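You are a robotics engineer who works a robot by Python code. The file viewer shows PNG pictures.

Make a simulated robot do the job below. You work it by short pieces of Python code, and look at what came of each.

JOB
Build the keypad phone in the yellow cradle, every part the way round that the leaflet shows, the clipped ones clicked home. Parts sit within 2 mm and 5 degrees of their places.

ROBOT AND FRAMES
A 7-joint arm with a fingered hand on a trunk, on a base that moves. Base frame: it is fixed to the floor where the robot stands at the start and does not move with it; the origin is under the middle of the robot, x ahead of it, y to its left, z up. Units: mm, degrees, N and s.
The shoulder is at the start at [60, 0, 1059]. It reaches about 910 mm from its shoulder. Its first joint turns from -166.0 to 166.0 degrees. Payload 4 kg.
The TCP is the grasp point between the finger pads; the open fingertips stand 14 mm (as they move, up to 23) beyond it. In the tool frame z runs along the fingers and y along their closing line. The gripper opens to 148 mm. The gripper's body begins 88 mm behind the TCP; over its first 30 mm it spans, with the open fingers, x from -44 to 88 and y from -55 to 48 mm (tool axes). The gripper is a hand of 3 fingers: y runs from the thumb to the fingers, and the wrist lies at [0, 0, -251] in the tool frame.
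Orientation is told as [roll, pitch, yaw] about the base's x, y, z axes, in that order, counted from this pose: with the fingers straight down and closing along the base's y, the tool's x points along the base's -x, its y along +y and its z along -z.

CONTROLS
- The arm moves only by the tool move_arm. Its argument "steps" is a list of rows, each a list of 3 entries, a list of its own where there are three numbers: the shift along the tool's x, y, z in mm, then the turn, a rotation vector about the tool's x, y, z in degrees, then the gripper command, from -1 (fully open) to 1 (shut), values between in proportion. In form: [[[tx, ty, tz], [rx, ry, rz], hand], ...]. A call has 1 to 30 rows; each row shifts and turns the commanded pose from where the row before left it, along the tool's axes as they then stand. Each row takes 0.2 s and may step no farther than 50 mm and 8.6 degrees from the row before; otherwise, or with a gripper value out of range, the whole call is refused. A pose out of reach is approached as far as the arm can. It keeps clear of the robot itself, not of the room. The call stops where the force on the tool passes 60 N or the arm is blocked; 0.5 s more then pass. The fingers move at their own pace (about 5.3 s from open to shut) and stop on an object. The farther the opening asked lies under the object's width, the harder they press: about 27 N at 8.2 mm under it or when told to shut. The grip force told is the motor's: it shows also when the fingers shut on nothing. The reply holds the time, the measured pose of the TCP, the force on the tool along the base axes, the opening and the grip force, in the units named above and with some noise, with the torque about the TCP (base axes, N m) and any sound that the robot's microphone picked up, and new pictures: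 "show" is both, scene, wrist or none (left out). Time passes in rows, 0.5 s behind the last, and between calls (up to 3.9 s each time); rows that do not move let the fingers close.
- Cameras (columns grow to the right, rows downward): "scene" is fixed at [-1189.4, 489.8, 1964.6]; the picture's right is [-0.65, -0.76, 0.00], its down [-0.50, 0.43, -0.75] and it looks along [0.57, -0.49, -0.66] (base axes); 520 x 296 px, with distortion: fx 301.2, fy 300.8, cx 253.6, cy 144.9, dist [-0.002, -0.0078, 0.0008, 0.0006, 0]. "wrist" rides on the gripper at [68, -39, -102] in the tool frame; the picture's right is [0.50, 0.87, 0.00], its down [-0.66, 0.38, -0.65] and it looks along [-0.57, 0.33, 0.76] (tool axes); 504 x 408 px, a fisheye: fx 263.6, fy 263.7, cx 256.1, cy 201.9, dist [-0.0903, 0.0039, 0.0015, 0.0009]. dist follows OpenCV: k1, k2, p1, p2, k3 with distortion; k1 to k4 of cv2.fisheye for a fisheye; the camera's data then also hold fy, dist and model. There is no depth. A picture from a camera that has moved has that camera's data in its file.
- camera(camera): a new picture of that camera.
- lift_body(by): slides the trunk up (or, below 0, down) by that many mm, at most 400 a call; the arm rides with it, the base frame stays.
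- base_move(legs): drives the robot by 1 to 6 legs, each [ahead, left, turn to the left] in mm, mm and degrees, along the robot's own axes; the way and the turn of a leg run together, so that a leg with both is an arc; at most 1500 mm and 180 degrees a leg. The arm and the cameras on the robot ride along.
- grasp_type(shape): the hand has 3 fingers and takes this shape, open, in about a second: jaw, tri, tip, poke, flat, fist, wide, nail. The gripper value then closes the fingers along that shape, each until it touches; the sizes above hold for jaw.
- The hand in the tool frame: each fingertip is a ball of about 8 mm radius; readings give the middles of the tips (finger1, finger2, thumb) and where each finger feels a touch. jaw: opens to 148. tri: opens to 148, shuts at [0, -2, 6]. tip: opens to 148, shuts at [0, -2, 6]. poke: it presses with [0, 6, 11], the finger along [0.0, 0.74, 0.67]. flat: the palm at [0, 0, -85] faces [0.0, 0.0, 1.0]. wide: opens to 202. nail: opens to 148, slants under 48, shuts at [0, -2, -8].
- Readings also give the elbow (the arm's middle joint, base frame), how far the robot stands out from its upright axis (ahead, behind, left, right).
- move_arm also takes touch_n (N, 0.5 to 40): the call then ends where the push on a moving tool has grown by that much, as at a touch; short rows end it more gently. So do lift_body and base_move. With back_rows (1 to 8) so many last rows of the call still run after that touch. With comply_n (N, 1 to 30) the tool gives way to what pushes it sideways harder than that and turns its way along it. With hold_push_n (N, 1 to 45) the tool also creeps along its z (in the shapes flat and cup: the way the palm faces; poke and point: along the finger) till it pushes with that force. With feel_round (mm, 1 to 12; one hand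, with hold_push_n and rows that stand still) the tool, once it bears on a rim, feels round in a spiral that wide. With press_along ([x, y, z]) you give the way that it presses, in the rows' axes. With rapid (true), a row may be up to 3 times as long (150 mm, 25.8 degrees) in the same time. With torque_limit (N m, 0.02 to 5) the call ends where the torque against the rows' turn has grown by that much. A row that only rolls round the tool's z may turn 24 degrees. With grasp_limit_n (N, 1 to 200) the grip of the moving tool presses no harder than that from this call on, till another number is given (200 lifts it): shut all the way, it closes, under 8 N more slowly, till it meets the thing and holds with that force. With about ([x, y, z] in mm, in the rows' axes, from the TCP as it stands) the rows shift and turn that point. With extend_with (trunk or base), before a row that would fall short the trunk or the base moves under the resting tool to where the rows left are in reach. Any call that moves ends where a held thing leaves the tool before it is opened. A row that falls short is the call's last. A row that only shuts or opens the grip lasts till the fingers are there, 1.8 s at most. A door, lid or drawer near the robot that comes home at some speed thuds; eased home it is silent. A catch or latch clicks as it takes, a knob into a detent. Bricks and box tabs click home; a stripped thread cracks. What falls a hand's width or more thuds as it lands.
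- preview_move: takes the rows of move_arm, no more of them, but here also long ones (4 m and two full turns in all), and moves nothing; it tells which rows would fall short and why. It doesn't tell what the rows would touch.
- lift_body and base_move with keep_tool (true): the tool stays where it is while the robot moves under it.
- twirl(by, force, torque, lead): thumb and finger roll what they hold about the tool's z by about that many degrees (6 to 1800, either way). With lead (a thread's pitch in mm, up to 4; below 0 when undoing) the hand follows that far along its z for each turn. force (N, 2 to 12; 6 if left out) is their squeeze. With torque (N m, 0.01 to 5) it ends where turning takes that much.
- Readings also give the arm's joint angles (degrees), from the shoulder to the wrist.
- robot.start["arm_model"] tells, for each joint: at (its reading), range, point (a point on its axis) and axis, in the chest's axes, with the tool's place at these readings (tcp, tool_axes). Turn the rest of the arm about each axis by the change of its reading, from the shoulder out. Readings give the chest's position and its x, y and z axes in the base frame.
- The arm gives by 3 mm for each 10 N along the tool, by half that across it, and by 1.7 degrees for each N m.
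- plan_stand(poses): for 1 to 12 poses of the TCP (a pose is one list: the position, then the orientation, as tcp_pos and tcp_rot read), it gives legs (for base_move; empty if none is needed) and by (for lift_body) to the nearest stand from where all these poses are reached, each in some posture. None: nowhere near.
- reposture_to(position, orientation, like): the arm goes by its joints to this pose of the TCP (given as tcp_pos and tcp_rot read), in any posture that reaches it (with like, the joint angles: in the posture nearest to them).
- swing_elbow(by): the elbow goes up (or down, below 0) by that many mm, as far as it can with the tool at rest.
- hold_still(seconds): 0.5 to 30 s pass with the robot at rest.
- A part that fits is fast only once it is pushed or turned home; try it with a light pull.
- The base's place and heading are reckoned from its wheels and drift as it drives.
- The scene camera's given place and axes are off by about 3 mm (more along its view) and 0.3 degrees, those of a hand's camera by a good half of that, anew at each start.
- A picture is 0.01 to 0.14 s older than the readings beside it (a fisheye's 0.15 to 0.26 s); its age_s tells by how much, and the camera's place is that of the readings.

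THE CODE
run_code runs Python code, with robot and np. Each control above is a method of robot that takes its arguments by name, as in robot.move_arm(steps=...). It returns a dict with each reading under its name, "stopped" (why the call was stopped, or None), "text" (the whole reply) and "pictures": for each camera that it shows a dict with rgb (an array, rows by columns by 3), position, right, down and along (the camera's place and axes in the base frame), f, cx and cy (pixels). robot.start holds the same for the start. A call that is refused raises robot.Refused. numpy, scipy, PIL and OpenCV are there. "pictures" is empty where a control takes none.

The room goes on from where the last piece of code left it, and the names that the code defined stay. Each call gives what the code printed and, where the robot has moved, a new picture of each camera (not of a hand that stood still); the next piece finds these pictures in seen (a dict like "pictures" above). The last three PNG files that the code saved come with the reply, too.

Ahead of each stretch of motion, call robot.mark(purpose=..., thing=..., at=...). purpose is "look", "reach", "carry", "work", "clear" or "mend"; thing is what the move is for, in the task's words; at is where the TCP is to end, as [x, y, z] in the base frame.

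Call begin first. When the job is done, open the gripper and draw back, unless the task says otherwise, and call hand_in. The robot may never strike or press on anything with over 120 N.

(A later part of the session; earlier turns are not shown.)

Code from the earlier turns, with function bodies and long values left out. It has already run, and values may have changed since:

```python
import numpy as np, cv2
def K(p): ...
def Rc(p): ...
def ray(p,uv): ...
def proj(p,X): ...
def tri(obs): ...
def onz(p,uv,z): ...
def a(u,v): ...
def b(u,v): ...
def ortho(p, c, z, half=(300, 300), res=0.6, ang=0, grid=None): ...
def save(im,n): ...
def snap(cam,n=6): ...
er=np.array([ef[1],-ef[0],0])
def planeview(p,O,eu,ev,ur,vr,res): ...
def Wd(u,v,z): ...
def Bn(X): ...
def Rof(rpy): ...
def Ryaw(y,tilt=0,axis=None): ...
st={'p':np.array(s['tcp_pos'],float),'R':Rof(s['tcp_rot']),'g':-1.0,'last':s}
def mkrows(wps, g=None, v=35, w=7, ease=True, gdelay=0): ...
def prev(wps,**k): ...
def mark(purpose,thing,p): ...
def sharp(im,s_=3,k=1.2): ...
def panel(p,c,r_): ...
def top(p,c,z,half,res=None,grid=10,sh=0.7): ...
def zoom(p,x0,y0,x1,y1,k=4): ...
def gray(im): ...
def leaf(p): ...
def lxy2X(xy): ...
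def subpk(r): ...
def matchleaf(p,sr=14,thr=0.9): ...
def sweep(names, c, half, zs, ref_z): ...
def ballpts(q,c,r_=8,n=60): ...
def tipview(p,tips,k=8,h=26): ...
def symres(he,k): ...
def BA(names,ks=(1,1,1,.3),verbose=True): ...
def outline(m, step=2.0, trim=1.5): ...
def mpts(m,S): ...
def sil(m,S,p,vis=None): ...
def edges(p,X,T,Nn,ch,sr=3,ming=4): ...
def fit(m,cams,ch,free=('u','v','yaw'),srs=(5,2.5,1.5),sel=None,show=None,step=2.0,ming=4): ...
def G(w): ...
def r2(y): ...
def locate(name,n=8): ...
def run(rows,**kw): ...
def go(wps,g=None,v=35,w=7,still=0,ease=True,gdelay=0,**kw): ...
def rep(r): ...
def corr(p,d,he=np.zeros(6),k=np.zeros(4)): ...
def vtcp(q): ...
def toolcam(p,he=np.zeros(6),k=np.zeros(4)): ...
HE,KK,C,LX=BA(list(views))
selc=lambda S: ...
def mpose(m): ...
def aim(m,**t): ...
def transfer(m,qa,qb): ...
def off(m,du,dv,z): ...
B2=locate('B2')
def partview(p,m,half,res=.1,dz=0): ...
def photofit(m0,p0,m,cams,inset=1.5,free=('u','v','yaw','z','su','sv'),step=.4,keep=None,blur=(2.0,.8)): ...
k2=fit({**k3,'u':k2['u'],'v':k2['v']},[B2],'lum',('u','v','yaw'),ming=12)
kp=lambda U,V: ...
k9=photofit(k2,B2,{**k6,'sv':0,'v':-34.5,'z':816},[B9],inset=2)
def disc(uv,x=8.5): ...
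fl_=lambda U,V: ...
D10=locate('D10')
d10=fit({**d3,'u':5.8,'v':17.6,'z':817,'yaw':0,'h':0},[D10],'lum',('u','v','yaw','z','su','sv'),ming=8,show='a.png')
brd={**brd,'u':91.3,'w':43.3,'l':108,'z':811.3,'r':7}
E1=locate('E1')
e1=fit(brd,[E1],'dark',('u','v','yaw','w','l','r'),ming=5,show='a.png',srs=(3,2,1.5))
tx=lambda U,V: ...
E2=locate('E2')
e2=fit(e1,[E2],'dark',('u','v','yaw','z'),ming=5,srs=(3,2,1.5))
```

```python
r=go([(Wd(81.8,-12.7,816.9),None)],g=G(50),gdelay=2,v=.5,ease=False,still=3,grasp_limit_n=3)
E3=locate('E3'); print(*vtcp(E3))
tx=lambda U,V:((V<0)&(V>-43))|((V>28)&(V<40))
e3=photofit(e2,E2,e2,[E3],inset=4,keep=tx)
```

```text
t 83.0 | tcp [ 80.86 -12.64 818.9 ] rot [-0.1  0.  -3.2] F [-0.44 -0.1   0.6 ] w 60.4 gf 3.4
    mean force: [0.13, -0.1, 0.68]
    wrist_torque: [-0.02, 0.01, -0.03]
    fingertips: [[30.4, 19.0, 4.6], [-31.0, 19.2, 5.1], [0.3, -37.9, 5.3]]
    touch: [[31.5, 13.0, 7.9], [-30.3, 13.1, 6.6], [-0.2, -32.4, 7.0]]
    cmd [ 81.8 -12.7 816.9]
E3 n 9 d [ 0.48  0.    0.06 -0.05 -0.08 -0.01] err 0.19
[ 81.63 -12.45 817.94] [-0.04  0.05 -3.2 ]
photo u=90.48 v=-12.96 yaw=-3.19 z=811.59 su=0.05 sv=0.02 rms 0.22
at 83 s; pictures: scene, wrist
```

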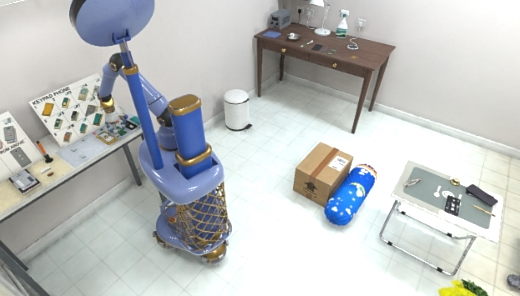

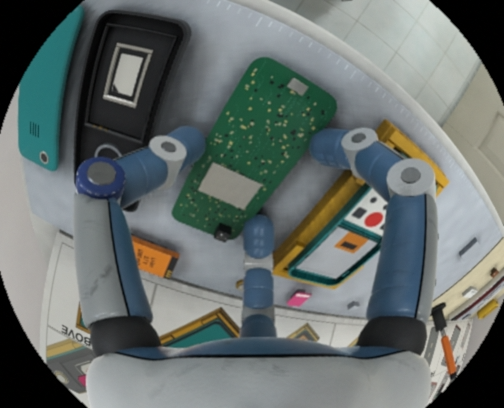

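```python
r=go([(Wd(81.8,-12.7,815.3),None)],v=.8,ease=False,still=3)
E4=locate('E4'); print(*vtcp(E4))
e4=photofit(e2,E2,e3,[E4],inset=4,keep=tx)
save(np.vstack([tipview(E3,[[30.7,19,5.5],[-30.7,19,5.5],[0,-38,5.5]],k=7,h=30),tipview(E4,[[30.7,19,5.5],[-30.7,19,5.5],[0,-38,5.5]],k=7,h=30)]),'a.png')
```

```text
t 84.1 | tcp [ 80.76 -12.62 818.6 ] rot [ 0.   0.  -3.2] F [-0.09 -0.39  5.8 ] w 59.9 gf 3.1
    mean force: [-0.76, -0.39, 6.24]
    wrist_torque: [0.01, 0.03, 0.0]
    fingertips: [[30.4, 19.0, 4.6], [-31.0, 19.2, 5.1], [0.3, -37.9, 5.3]]
    touch: [[32.3, 15.5, 11.2], [-31.1, 13.7, 9.3], [0.0, -34.0, 8.6]]
    cmd [ 81.8 -12.7 815.3]
E4 n 9 d [ 0.35 -0.21  0.09 -0.02 -0.06 -0.04] err 0.19
[ 81.59 -12.17 817.22] [ 0.01 -0.11 -3.17]
photo u=90.48 v=-12.70 yaw=-3.15 z=811.11 su=0.07 sv=0.15 rms 0.23
at 84 s; pictures: scene, wrist, a.png
```

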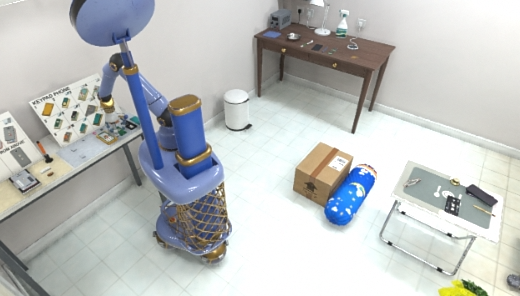

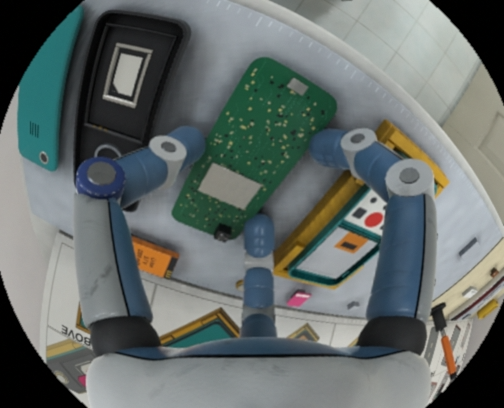

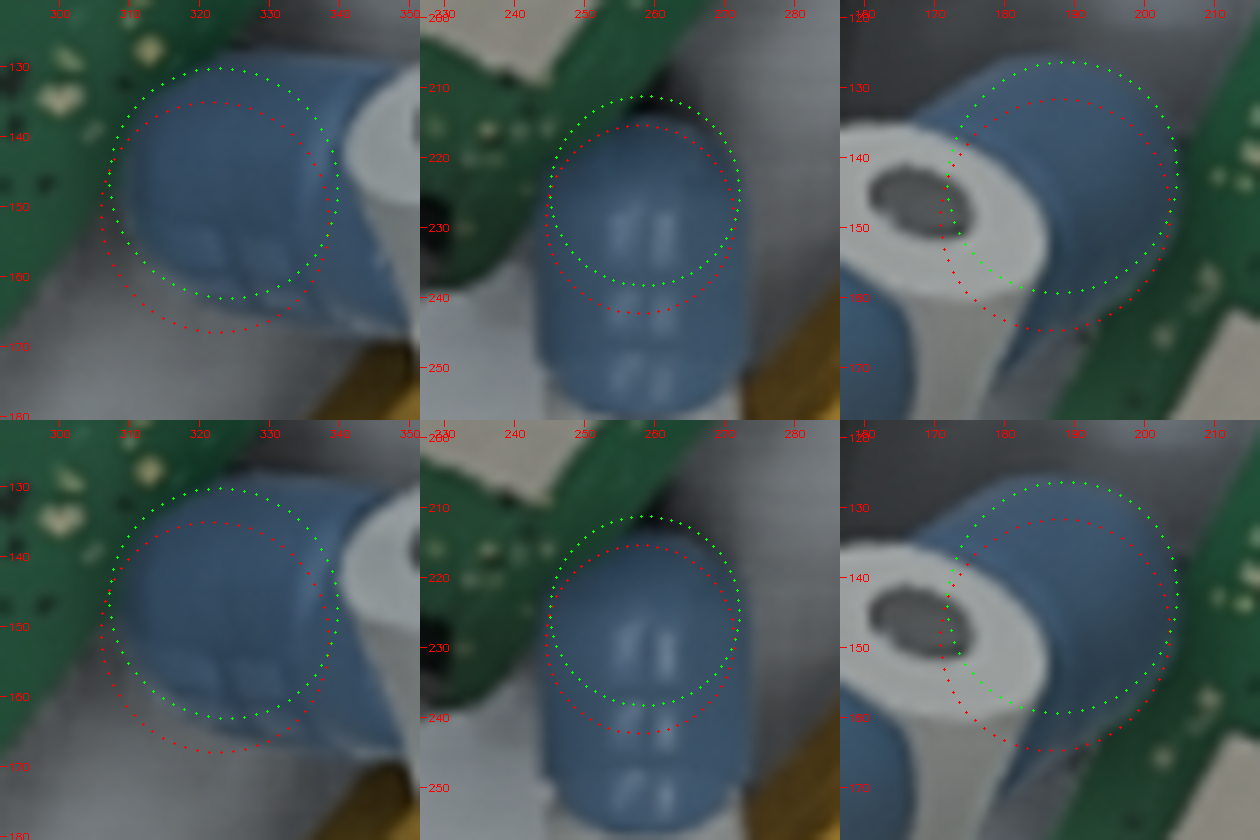

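```python
mark('carry','circuit board',Wd(-3,-7.3,832))
r=go([(Wd(81.8,-12.7,828),None)],v=3.5,still=2)
E5=locate('E5'); print(*vtcp(E5)); e5=transfer(e4,E4,E5)
e5=photofit(e2,E2,e5,[E5],inset=4,keep=tx)
```

```text
t 85.6 | tcp [ 82.34 -12.48 828.2 ] rot [-0.1  0.  -3.2] F [ 1.   -0.13  0.3 ] w 54.8 gf 2.9
    mean force: [0.19, 0.08, -0.39]
    wrist_torque: [-0.02, 0.0, -0.01]
    fingertips: [[30.1, 17.6, 5.3], [-28.4, 17.9, 5.1], [-0.1, -34.8, 6.0]]
    touch: [[32.2, 14.8, 12.5], [-32.2, 15.3, 12.9], [-0.1, -29.4, 7.4]]
    cmd [ 81.8 -12.7 828. ]
E5 n 12 d [ 0.55  0.28  0.13  0.02 -0.05  0.05] err 0.11
[ 81.32 -12.23 828.75] [-0.04 -0.06 -3.18]
held {'u': 90.22, 'v': -12.77, 'z': 822.64, 'yaw': -3.15, 'su': 0.11, 'sv': 0.09}
photo u=87.66 v=-12.66 yaw=-3.19 z=819.52 su=7.62 sv=-0.23 rms 0.45
at 86 s; pictures: scene, wrist
```

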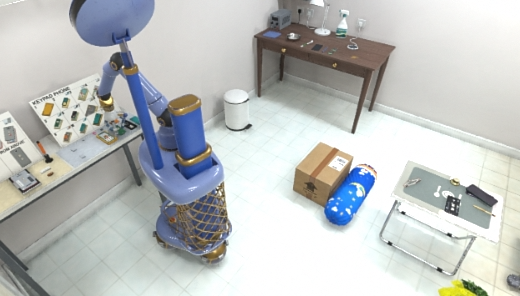

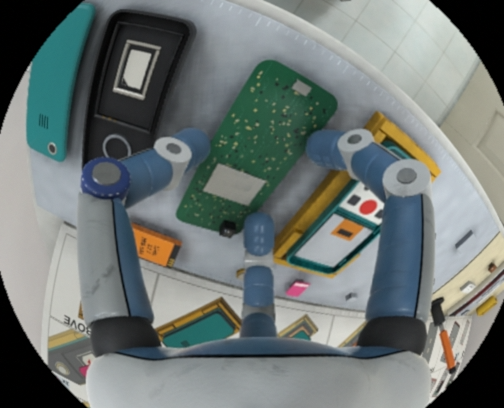

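```python
e5e=fit(e5,[E5],'dark',('u','v','yaw','z','su','sv'),ming=5,srs=(3,2,1.5))
SU,SV,SY=5.7,-7.4,-0.15
w1=aim(e5,z=829,u=85,su=6); w2=aim(e5,u=70,v=-11.5,z=837,su=4.5,yaw=-2.5); w3=aim(e5,u=14,v=-8,yaw=-.3,z=837,su=1.5,sv=0); w4=aim(e5,u=SU,v=SV,yaw=SY,z=833,su=1.5,sv=0)
mark('carry','circuit board',w4[0]-[0,0,8])
r=go([w1,w2,w3,w4],g=G(44),v=8,still=3)
E6=locate('E6'); print(*vtcp(E6)); e6=transfer(e5,E5,E6)
e6=photofit(e5,E5,e6,[E6],inset=4,keep=tx)
save(np.hstack([top(E6,(6,-8),z,(42,72),res=.13) for z in (816.4,e6['z'])]),'b.png')
```

```text
u=87.51(0.06) v=-12.51(0.08) yaw=-3.11(0.09) z=818.97(0.23) su=8.22(0.43) sv=-0.18(0.25) n 125 med 0.09
t 88.9 | tcp [  0.44  -7.71 842.8 ] rot [ 6.2  0.2 -0.4] F [0.33 0.54 0.  ] w 54.8 gf 3.0
    mean force: [-0.44, 0.2, -0.34]
    wrist_torque: [0.03, 0.01, -0.02]
    fingertips: [[30.1, 17.6, 5.3], [-28.4, 17.9, 5.1], [-0.1, -34.8, 6.0]]
    touch: [[31.9, 14.9, 12.8], [-31.0, 15.0, 13.1], [-0.3, -28.6, 7.4]]
    cmd [  0.78  -7.72 842.05]
E6 n 36 d [ 0.7   0.27 -0.07  0.03  0.    0.05] err 0.12
[  0.2   -7.3  842.88] [ 6.22  0.21 -0.2 ]
held {'u': 5.51, 'v': -7.44, 'z': 833.01, 'yaw': -0.21, 'su': 1.32, 'sv': -0.08}
photo u=5.74 v=-7.69 yaw=-0.31 z=833.13 su=0.80 sv=-0.27 rms 0.19
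at 89 s; pictures: scene, wrist, b.png
```

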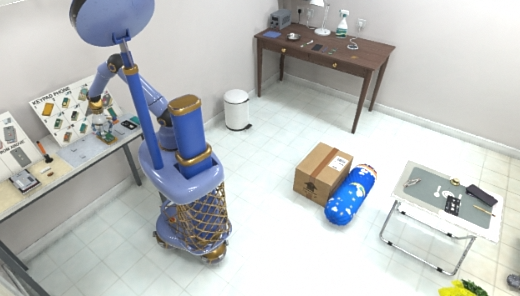

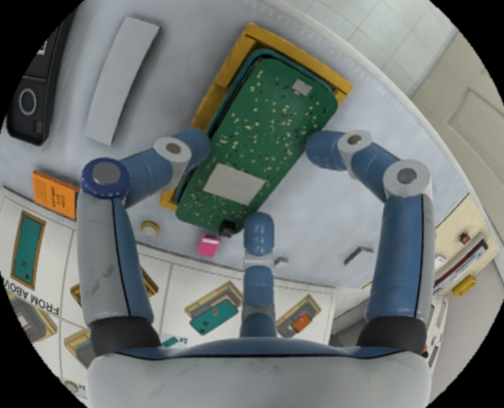

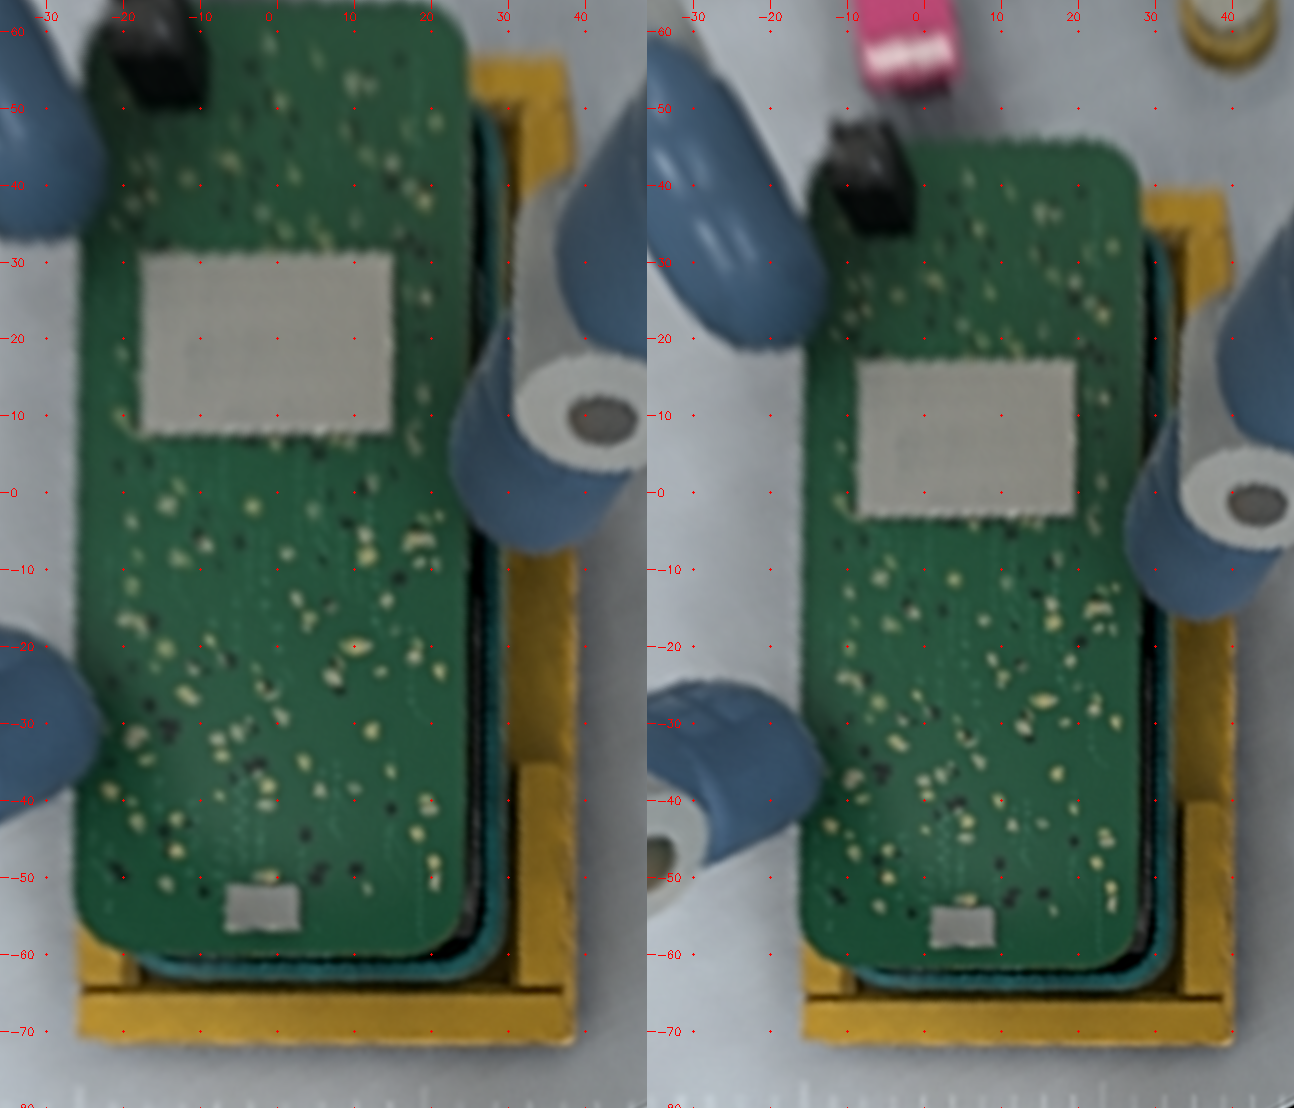

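```python
e6={**e6,'u':6.0,'v':-7.85,'yaw':-.33}
w1=aim(e6,u=5.8,v=-7.7,z=829,yaw=-.2); w2=aim(e6,u=5.8,v=-7.7,z=822,yaw=-.2)
mark('carry','circuit board',w2[0])
r=go([w1,w2],v=1.0,ease=False,touch_n=1.2,still=2)
E7=locate('E7'); print(*vtcp(E7)); e7=transfer(e6,E6,E7)
e7=photofit(e6,E6,e7,[E7],inset=4,keep=tx)
save(np.hstack([top(E7,(6,-8),z,(42,72),res=.13) for z in (821.3,e7['z'])]),'b.png')
```

```text
t 91.6 | tcp [  0.46  -7.2  834.9 ] rot [ 6.2  0.1 -0.2] F [ 1.07  0.16 -0.5 ] w 54.8 gf 2.8
    wrist_torque: [-0.05, -0.02, -0.04]
    fingertips: [[30.1, 17.6, 5.3], [-28.4, 17.9, 5.1], [-0.1, -34.8, 6.0]]
    touch: [[31.5, 15.5, 13.5], [-31.1, 14.1, 12.8], [0.5, -28.9, 6.6]]
    stopped in row 11: the force on the tool changed by as much as was asked; the commanded pose now lies on the row's line, as far along as the tool got
    cmd [  0.58  -7.58 834.9 ]
E7 n 30 d [ 0.33  0.18 -0.32 -0.04  0.04  0.07] err 0.09
[  0.58  -7.41 834.32] [ 6.13  0.29 -0.25]
held {'u': 6.39, 'v': -7.98, 'z': 824.58, 'yaw': -0.37, 'su': 0.89, 'sv': -0.35}
photo u=6.53 v=-7.91 yaw=-0.50 z=824.59 su=0.82 sv=-0.32 rms 0.09
at 92 s; pictures: scene, wrist, b.png
```

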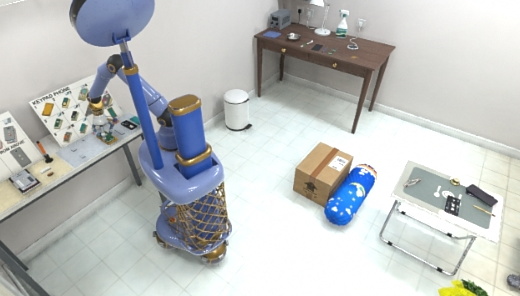

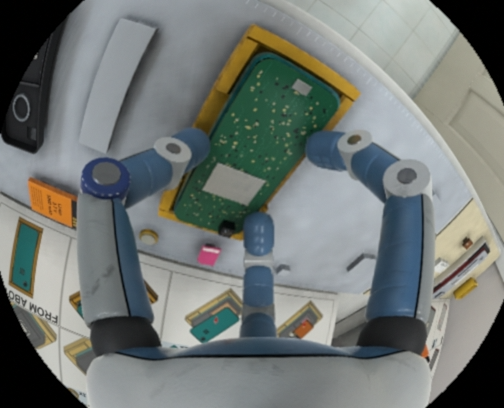

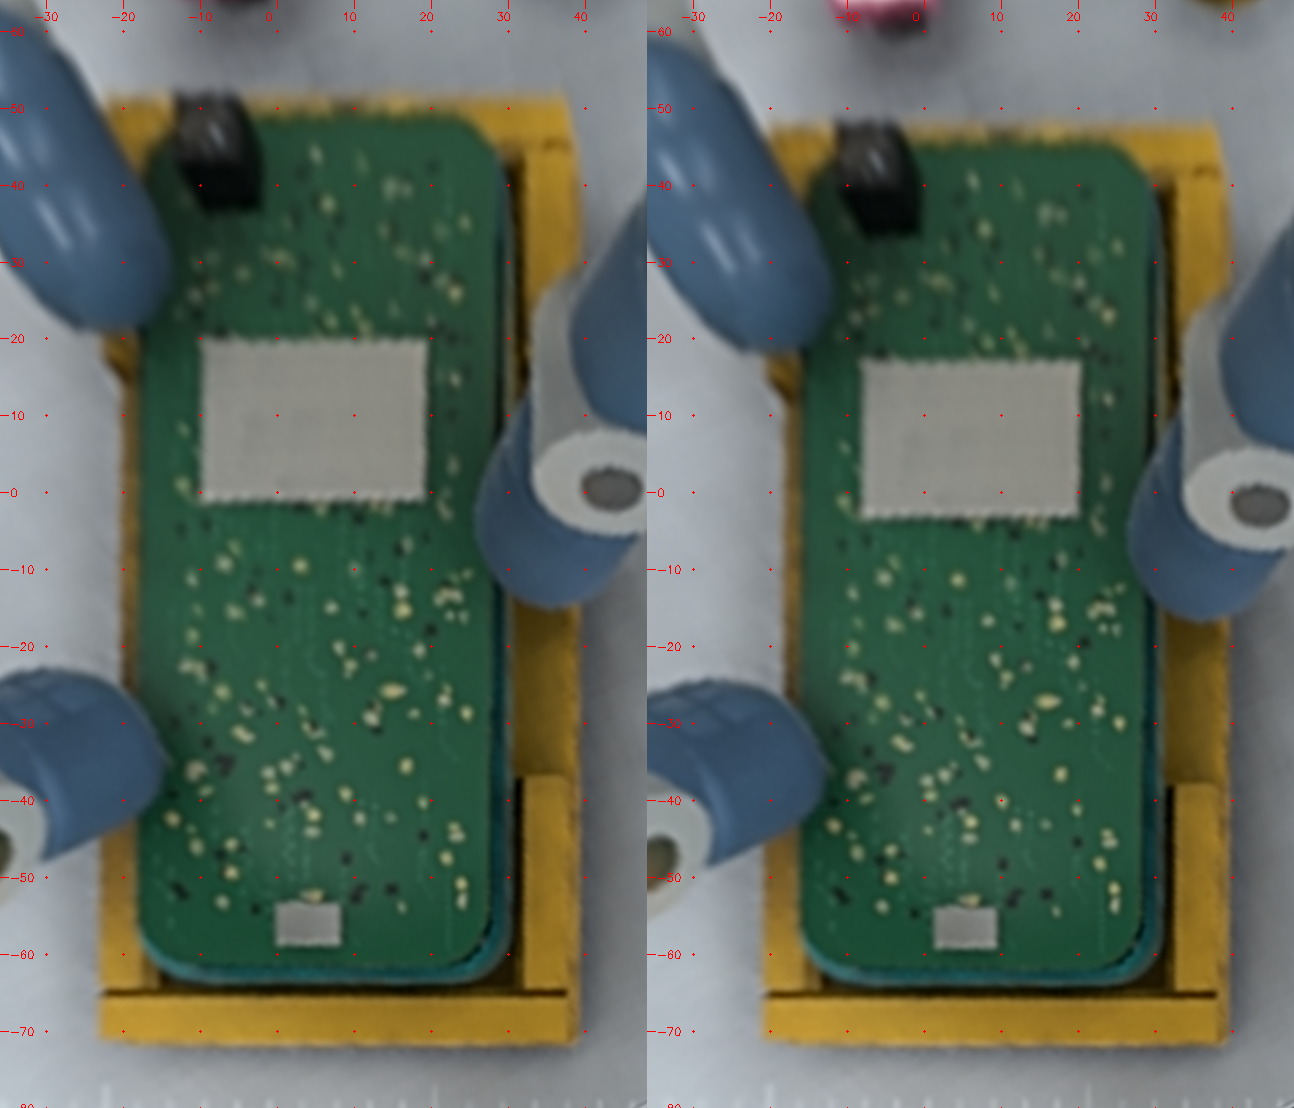

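```python
w1=aim(e7,u=6.0,v=-7.65,z=824.7,yaw=-.25)
mark('clear','circuit board',w1[0])
rows,_,_=mkrows([w1],v=1,ease=False)
r=run(rows+[[[0,0,0],[0,0,0],st['g']]]*2+[[[0,0,0],[0,0,0],G(76)]]*2)
E8=locate('E8'); print(*vtcp(E8))
e8=photofit(e6,E6,{**e7,'z':820,'u':5.8,'su':0,'sv':0},[E8],inset=4,keep=tx)
e8b=photofit(e2,E2,e8,[E8],inset=4,keep=tx)
save(np.hstack([top(E8,(6,-8),z,(42,72),res=.13) for z in (e8['z'],)]),'b.png')
```

```text
t 93.3 | tcp [  0.36  -7.18 834.5 ] rot [6.1 0.4 0.1] F [ 0.02 -1.24  0.8 ] w 75.7 gf 0.0
    mean force: [0.13, -0.26, 0.28]
    wrist_torque: [-0.06, 0.07, 0.02]
    fingertips: [[39.7, 23.3, 5.8], [-39.9, 22.4, 5.4], [0.2, -46.6, 5.8]]
    cmd [  0.05  -7.35 835.01]
E8 n 27 d [ 0.11 -0.34 -0.2  -0.05  0.02  0.05] err 0.1
[  0.23  -7.35 834.78] [6.16 0.36 0.21]
photo u=5.35 v=-7.33 yaw=-0.15 z=819.43 su=-0.04 sv=0.09 rms 0.39
photo u=5.11 v=-7.19 yaw=-0.13 z=819.49 su=-0.05 sv=0.07 rms 0.28
at 93 s; pictures: scene, wrist, b.png
```

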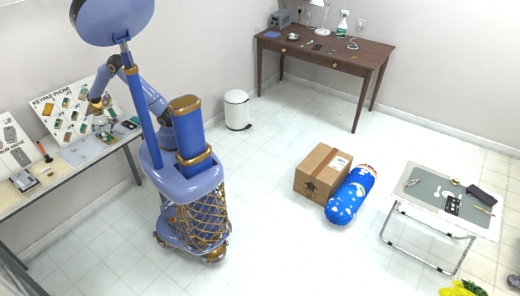

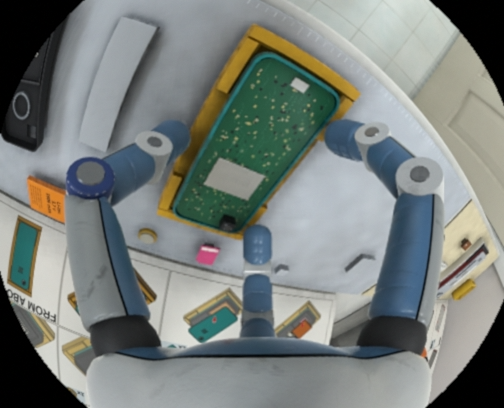

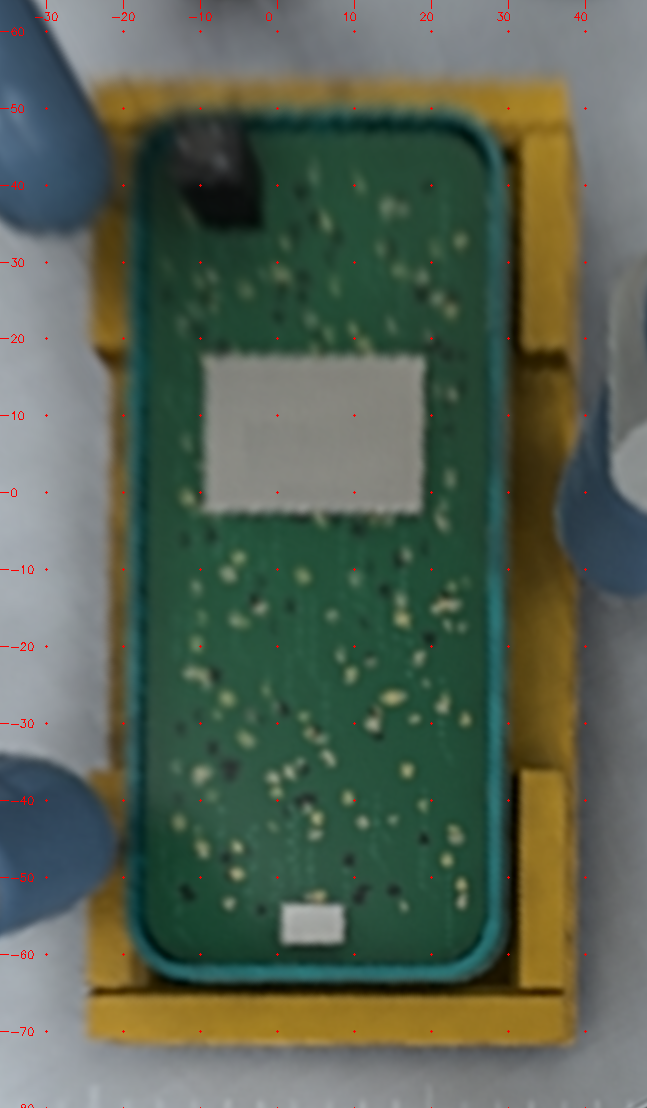

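```python
brdin=e8b
frm=fit(dict(u=164,v=-11,yaw=1,w=47,l=112,r=8,z=811,h=7),[C[n] for n in('E1','E2','B9','D8','W1','A11')],'dark',('u','v','yaw','w','l','r','z','h'),ming=8)
cov=fit(dict(u=231,v=-13,yaw=-1,w=47,l=112,r=8,z=812,h=2),[C[n] for n in('E1','E2','B9','W1')],'dark',('u','v','yaw','w','l','r','z'),ming=4)
save(np.hstack([top(C[n],(195,-12),frm['z'],(68,62),res=.2) for n in ('E2','B9')]),'b.png')
save(np.hstack([zoom(C['B4'],0,110,110,250,7),zoom(C['D8'],0,55,110,195,7)]),'a.png')
save(zoom(C['E2'],10,0,200,215,5),'c.png')
```

```text
u=160.74(0.08) v=-12.46(0.09) yaw=2.00(0.10) w=45.79(0.22) l=111.57(0.19) r=7.60(0.38) z=816.77(0.17) h=12.48(0.28) n 649 med 0.29
u=229.62(0.17) v=-12.48(0.15) yaw=-0.29(0.23) w=54.43(0.23) l=118.26(0.26) r=12.92(0.73) z=807.67(0.16) n 443 med 0.39
at 93 s; pictures: b.png, a.png, c.png
```

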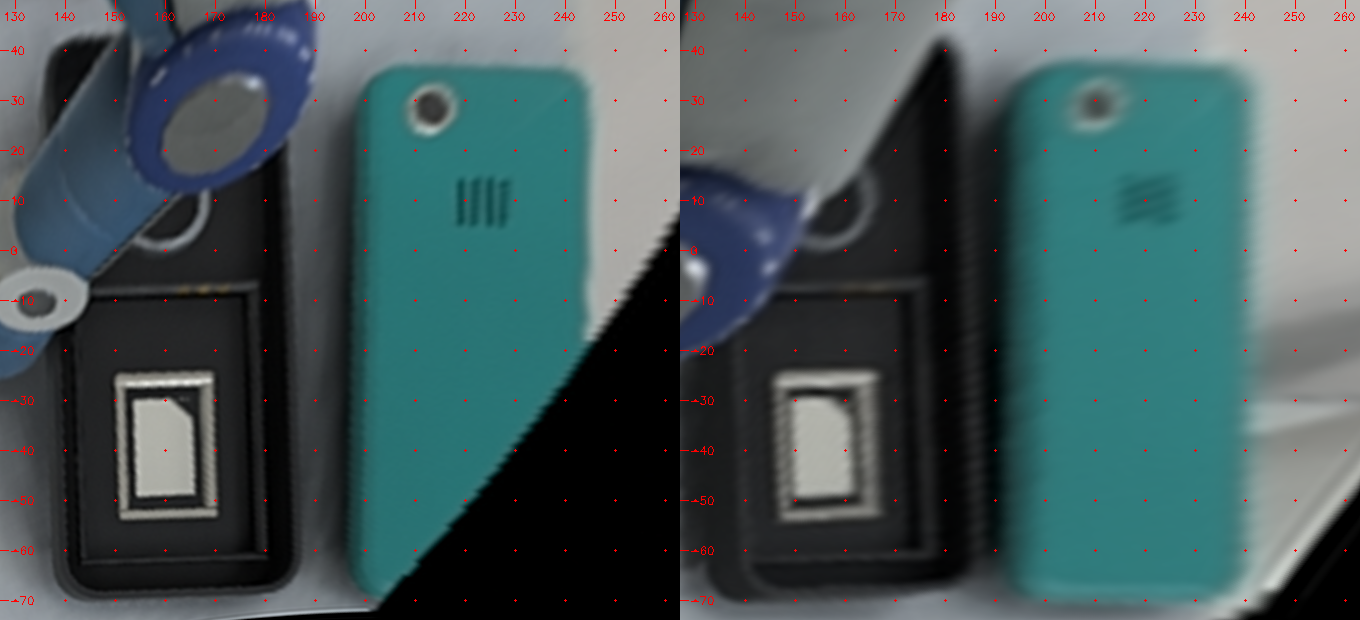

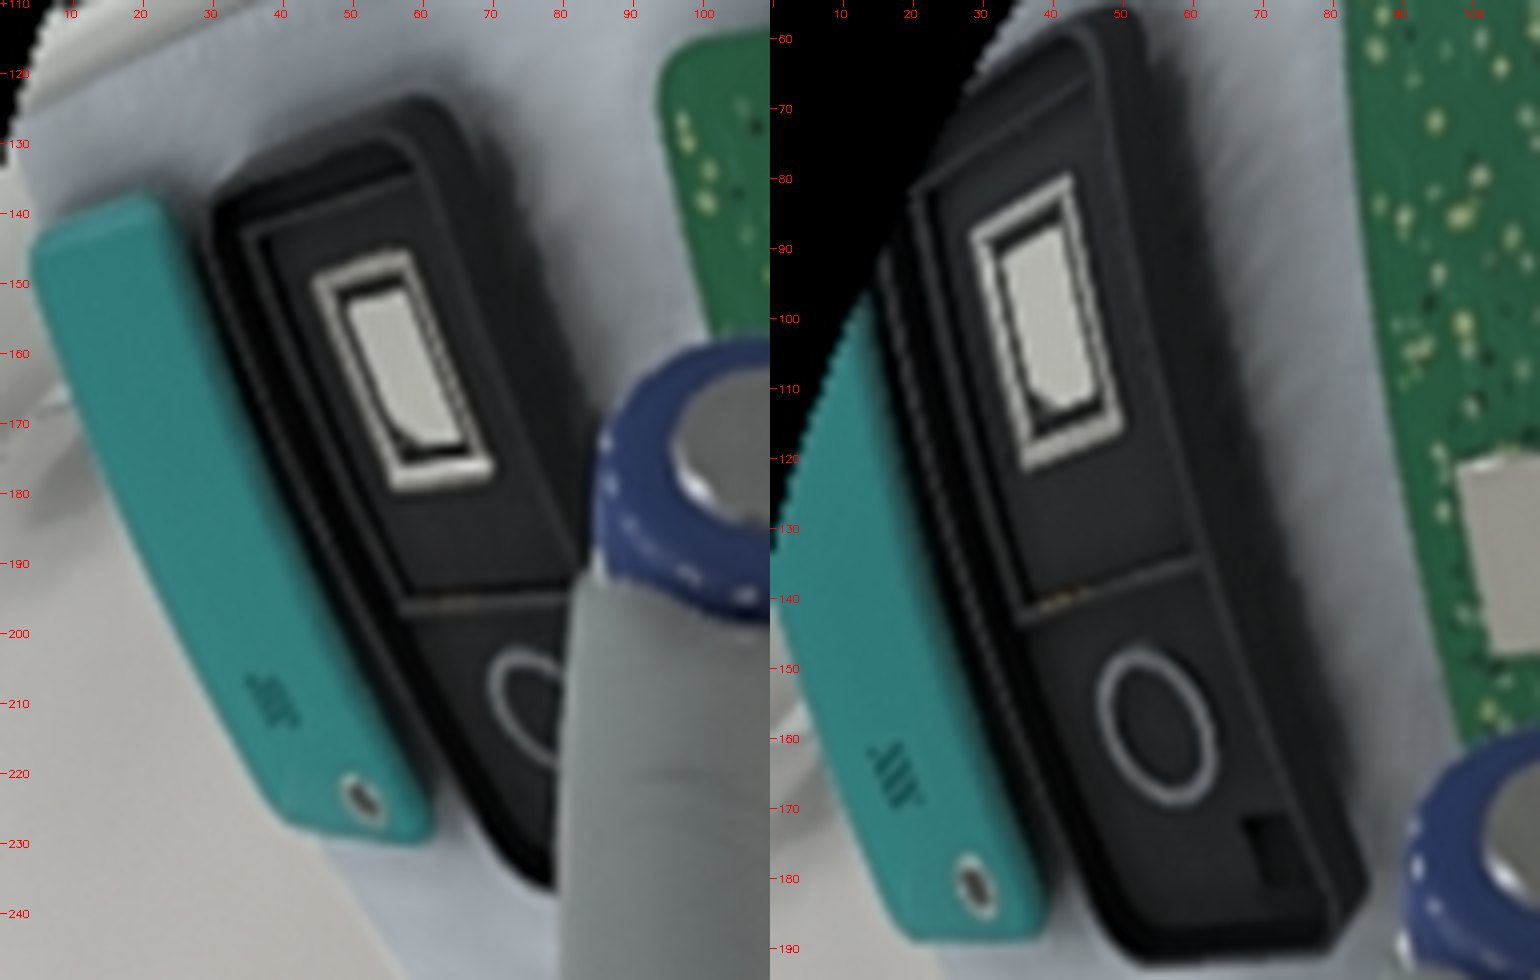

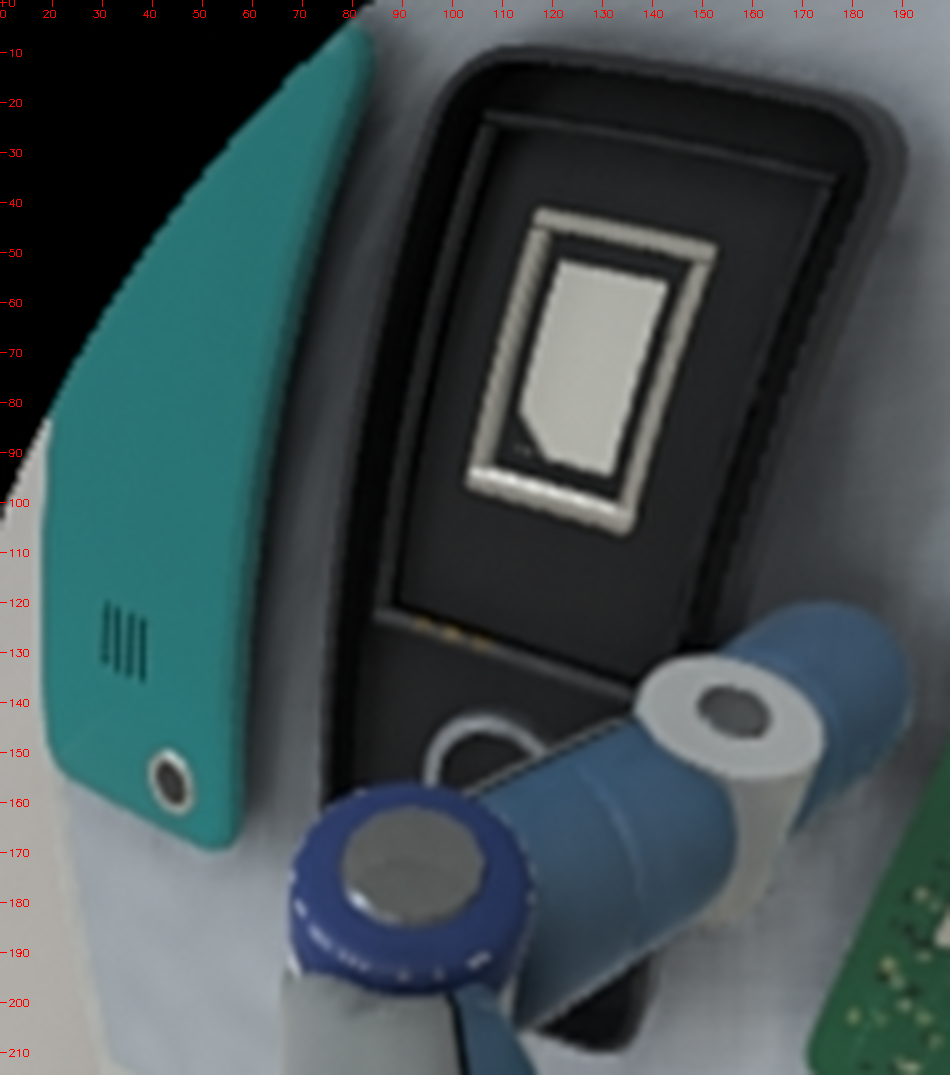

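```python
mark('reach','frame',Wd(150.5,-12.8,819.5))
r=go([(st['p']+[0,0,16]+4*er,Ryaw(0)),(Wd(135,-12.3,851),Ryaw(2)),(Wd(150.3,-12.8,839),None)],g=G(72),v=28,still=3,grasp_limit_n=8,gdelay=2)
F1=locate('F1'); print(*vtcp(F1))
frm=fit(frm,[C[n] for n in('F1','E2','B9','D8','W1')],'dark',('u','v','yaw','w','l','r','z','h'),ming=8)
f1=fit(frm,[F1],'dark',('u','v','yaw'),ming=8,show='a.png')
def bright(p,g=.55):
    q=dict(p); q['rgb']=255*(np.clip(p['rgb'],0,255)/255)**g; return q
save(top(bright(F1),(195,-12),812,(68,66)),'b.png')
save(zoom(bright(F1),150,30,350,240,5),'c.png')
```

```text
t 95.6 | tcp [150.81 -12.74 839.7 ] rot [-0.1  0.1  1.8] F [ 0.37 -0.6   0.5 ] w 71.8 gf 0.0
    mean force: [0.17, 0.04, 0.16]
    wrist_torque: [0.03, 0.03, 0.05]
    fingertips: [[38.5, 21.9, 5.8], [-38.6, 20.9, 6.7], [-0.2, -44.1, 5.7]]
    cmd [150.3 -12.8 839. ]
F1 n 10 d [ 0.08 -0.    0.07 -0.04 -0.03  0.05] err 0.12
[150.26 -13.19 839.16] [-0.19  0.14  1.74]
u=160.61(0.04) v=-12.29(0.07) yaw=1.71(0.07) w=48.17(0.10) l=112.57(0.15) r=8.16(0.37) z=815.88(0.09) h=10.19(0.19) n 629 med 0.24
u=160.59(0.04) v=-12.32(0.06) yaw=1.69(0.07) n 165 med 0.10
at 96 s; pictures: scene, wrist, a.png, b.png, c.png
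```

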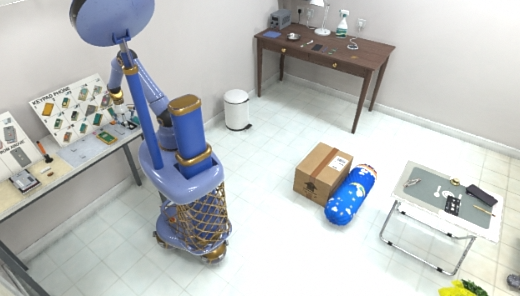

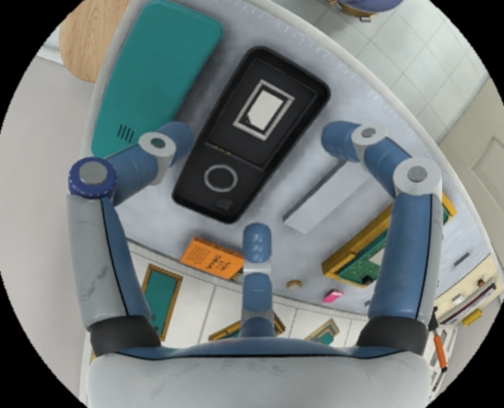

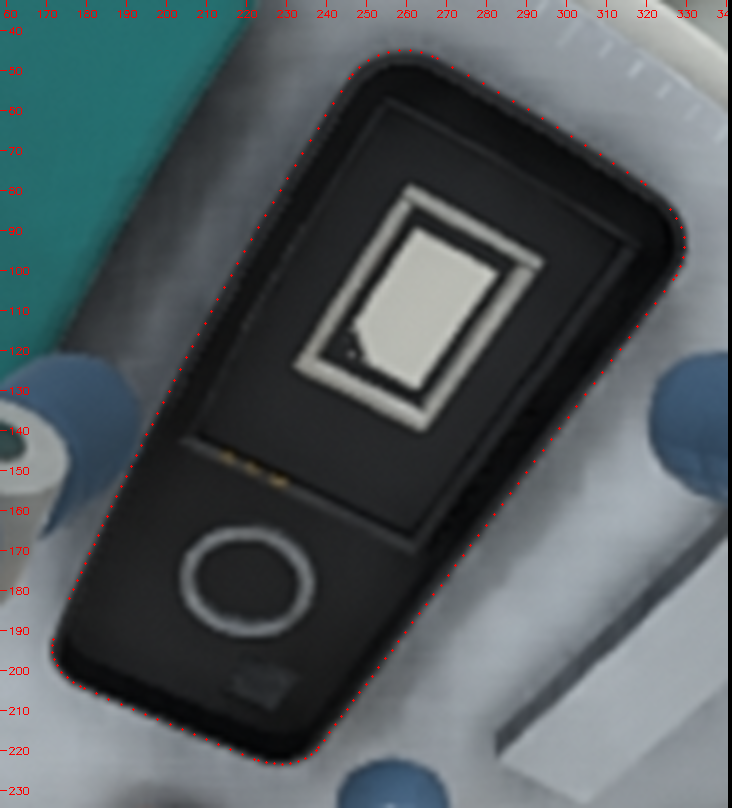

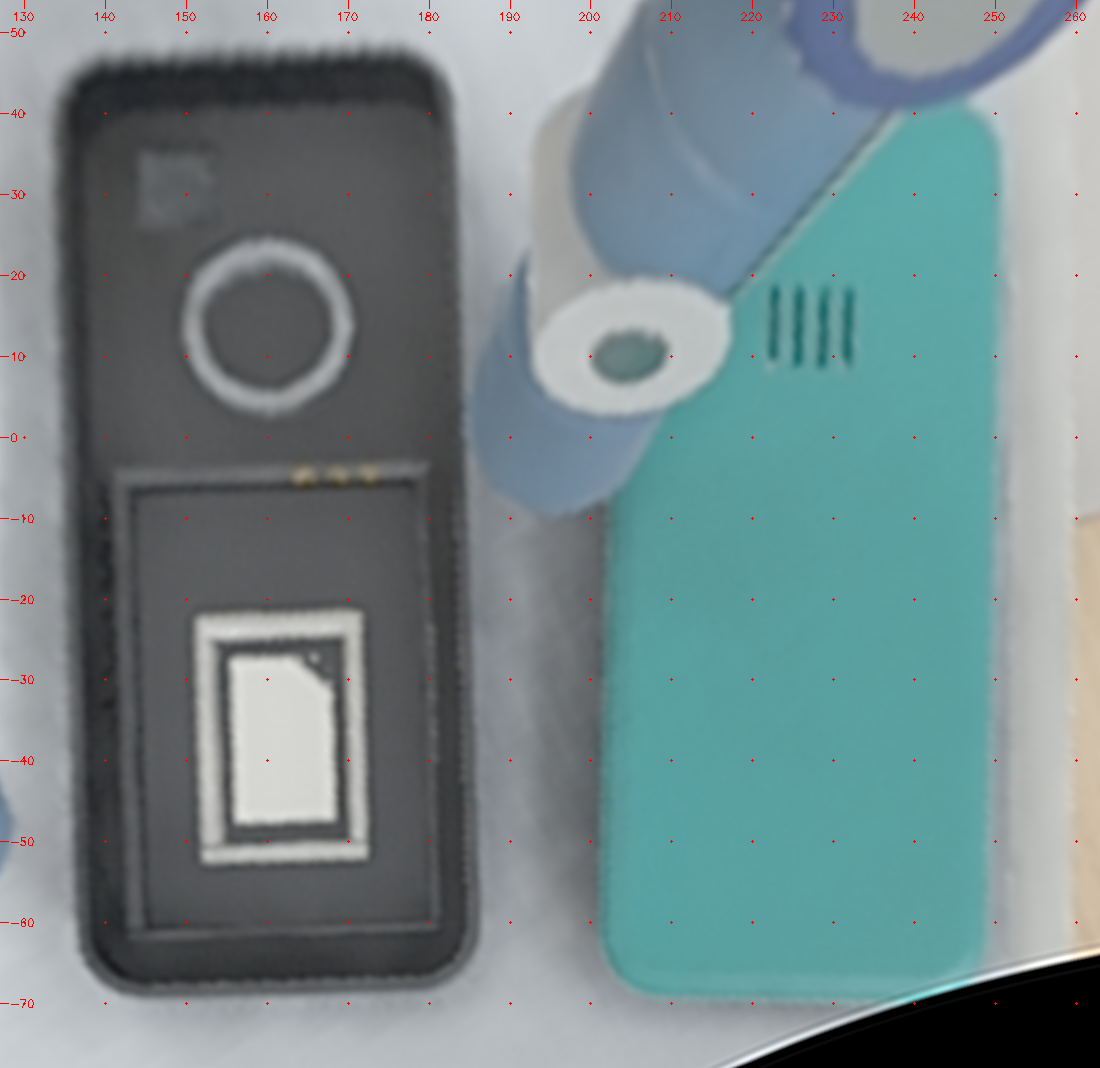

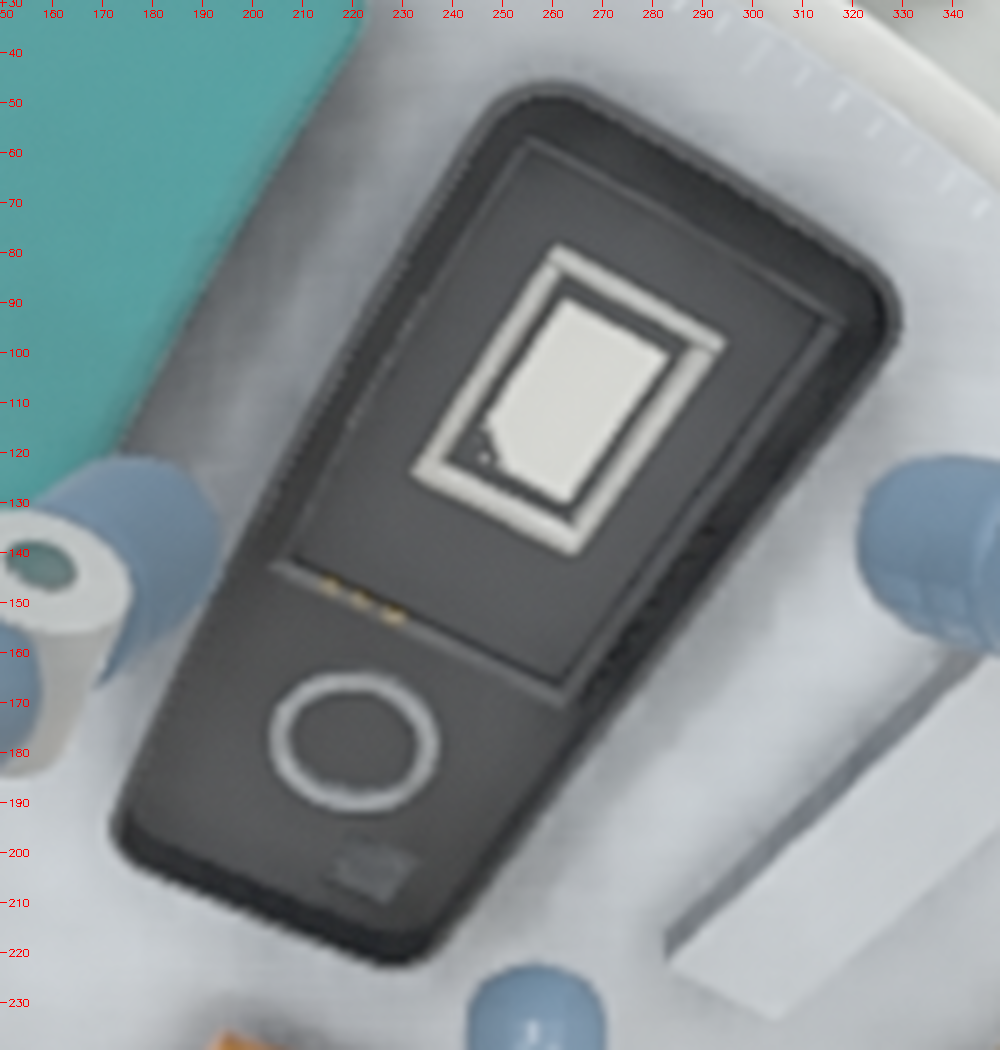

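```python
r=go([(Wd(149.1,-12.3,833),Ryaw(1.9)),(Wd(149.1,-12.3,819.2),None)],v=3,still=2,touch_n=3)
F2=locate('F2'); print(*vtcp(F2))
f2=fit(f1,[F2],'dark',('u','v','yaw','z'),ming=8)
save(top(bright(F2),(195,-12),813,(68,66)),'b.png')
```

```text
t 97.8 | tcp [149.25 -13.29 819.5 ] rot [-0.1  0.1  1.8] F [ 0.08 -0.53  0.4 ] w 71.8 gf 0.0
    mean force: [0.41, 0.03, 0.18]
    wrist_torque: [0.01, -0.02, 0.02]
    fingertips: [[38.5, 21.9, 5.8], [-38.6, 20.9, 6.7], [-0.2, -44.1, 5.7]]
    cmd [149.1 -12.3 819.2]
F2 n 5 d [ 0.2  -0.38 -0.1  -0.09 -0.01 -0.05] err 0.07
[149.88 -12.62 818.98] [-0.22  0.11  1.76]
u=160.75(0.05) v=-12.35(0.08) yaw=1.75(0.08) z=816.20(0.11) n 144 med 0.14
at 98 s; pictures: scene, wrist, b.png
```

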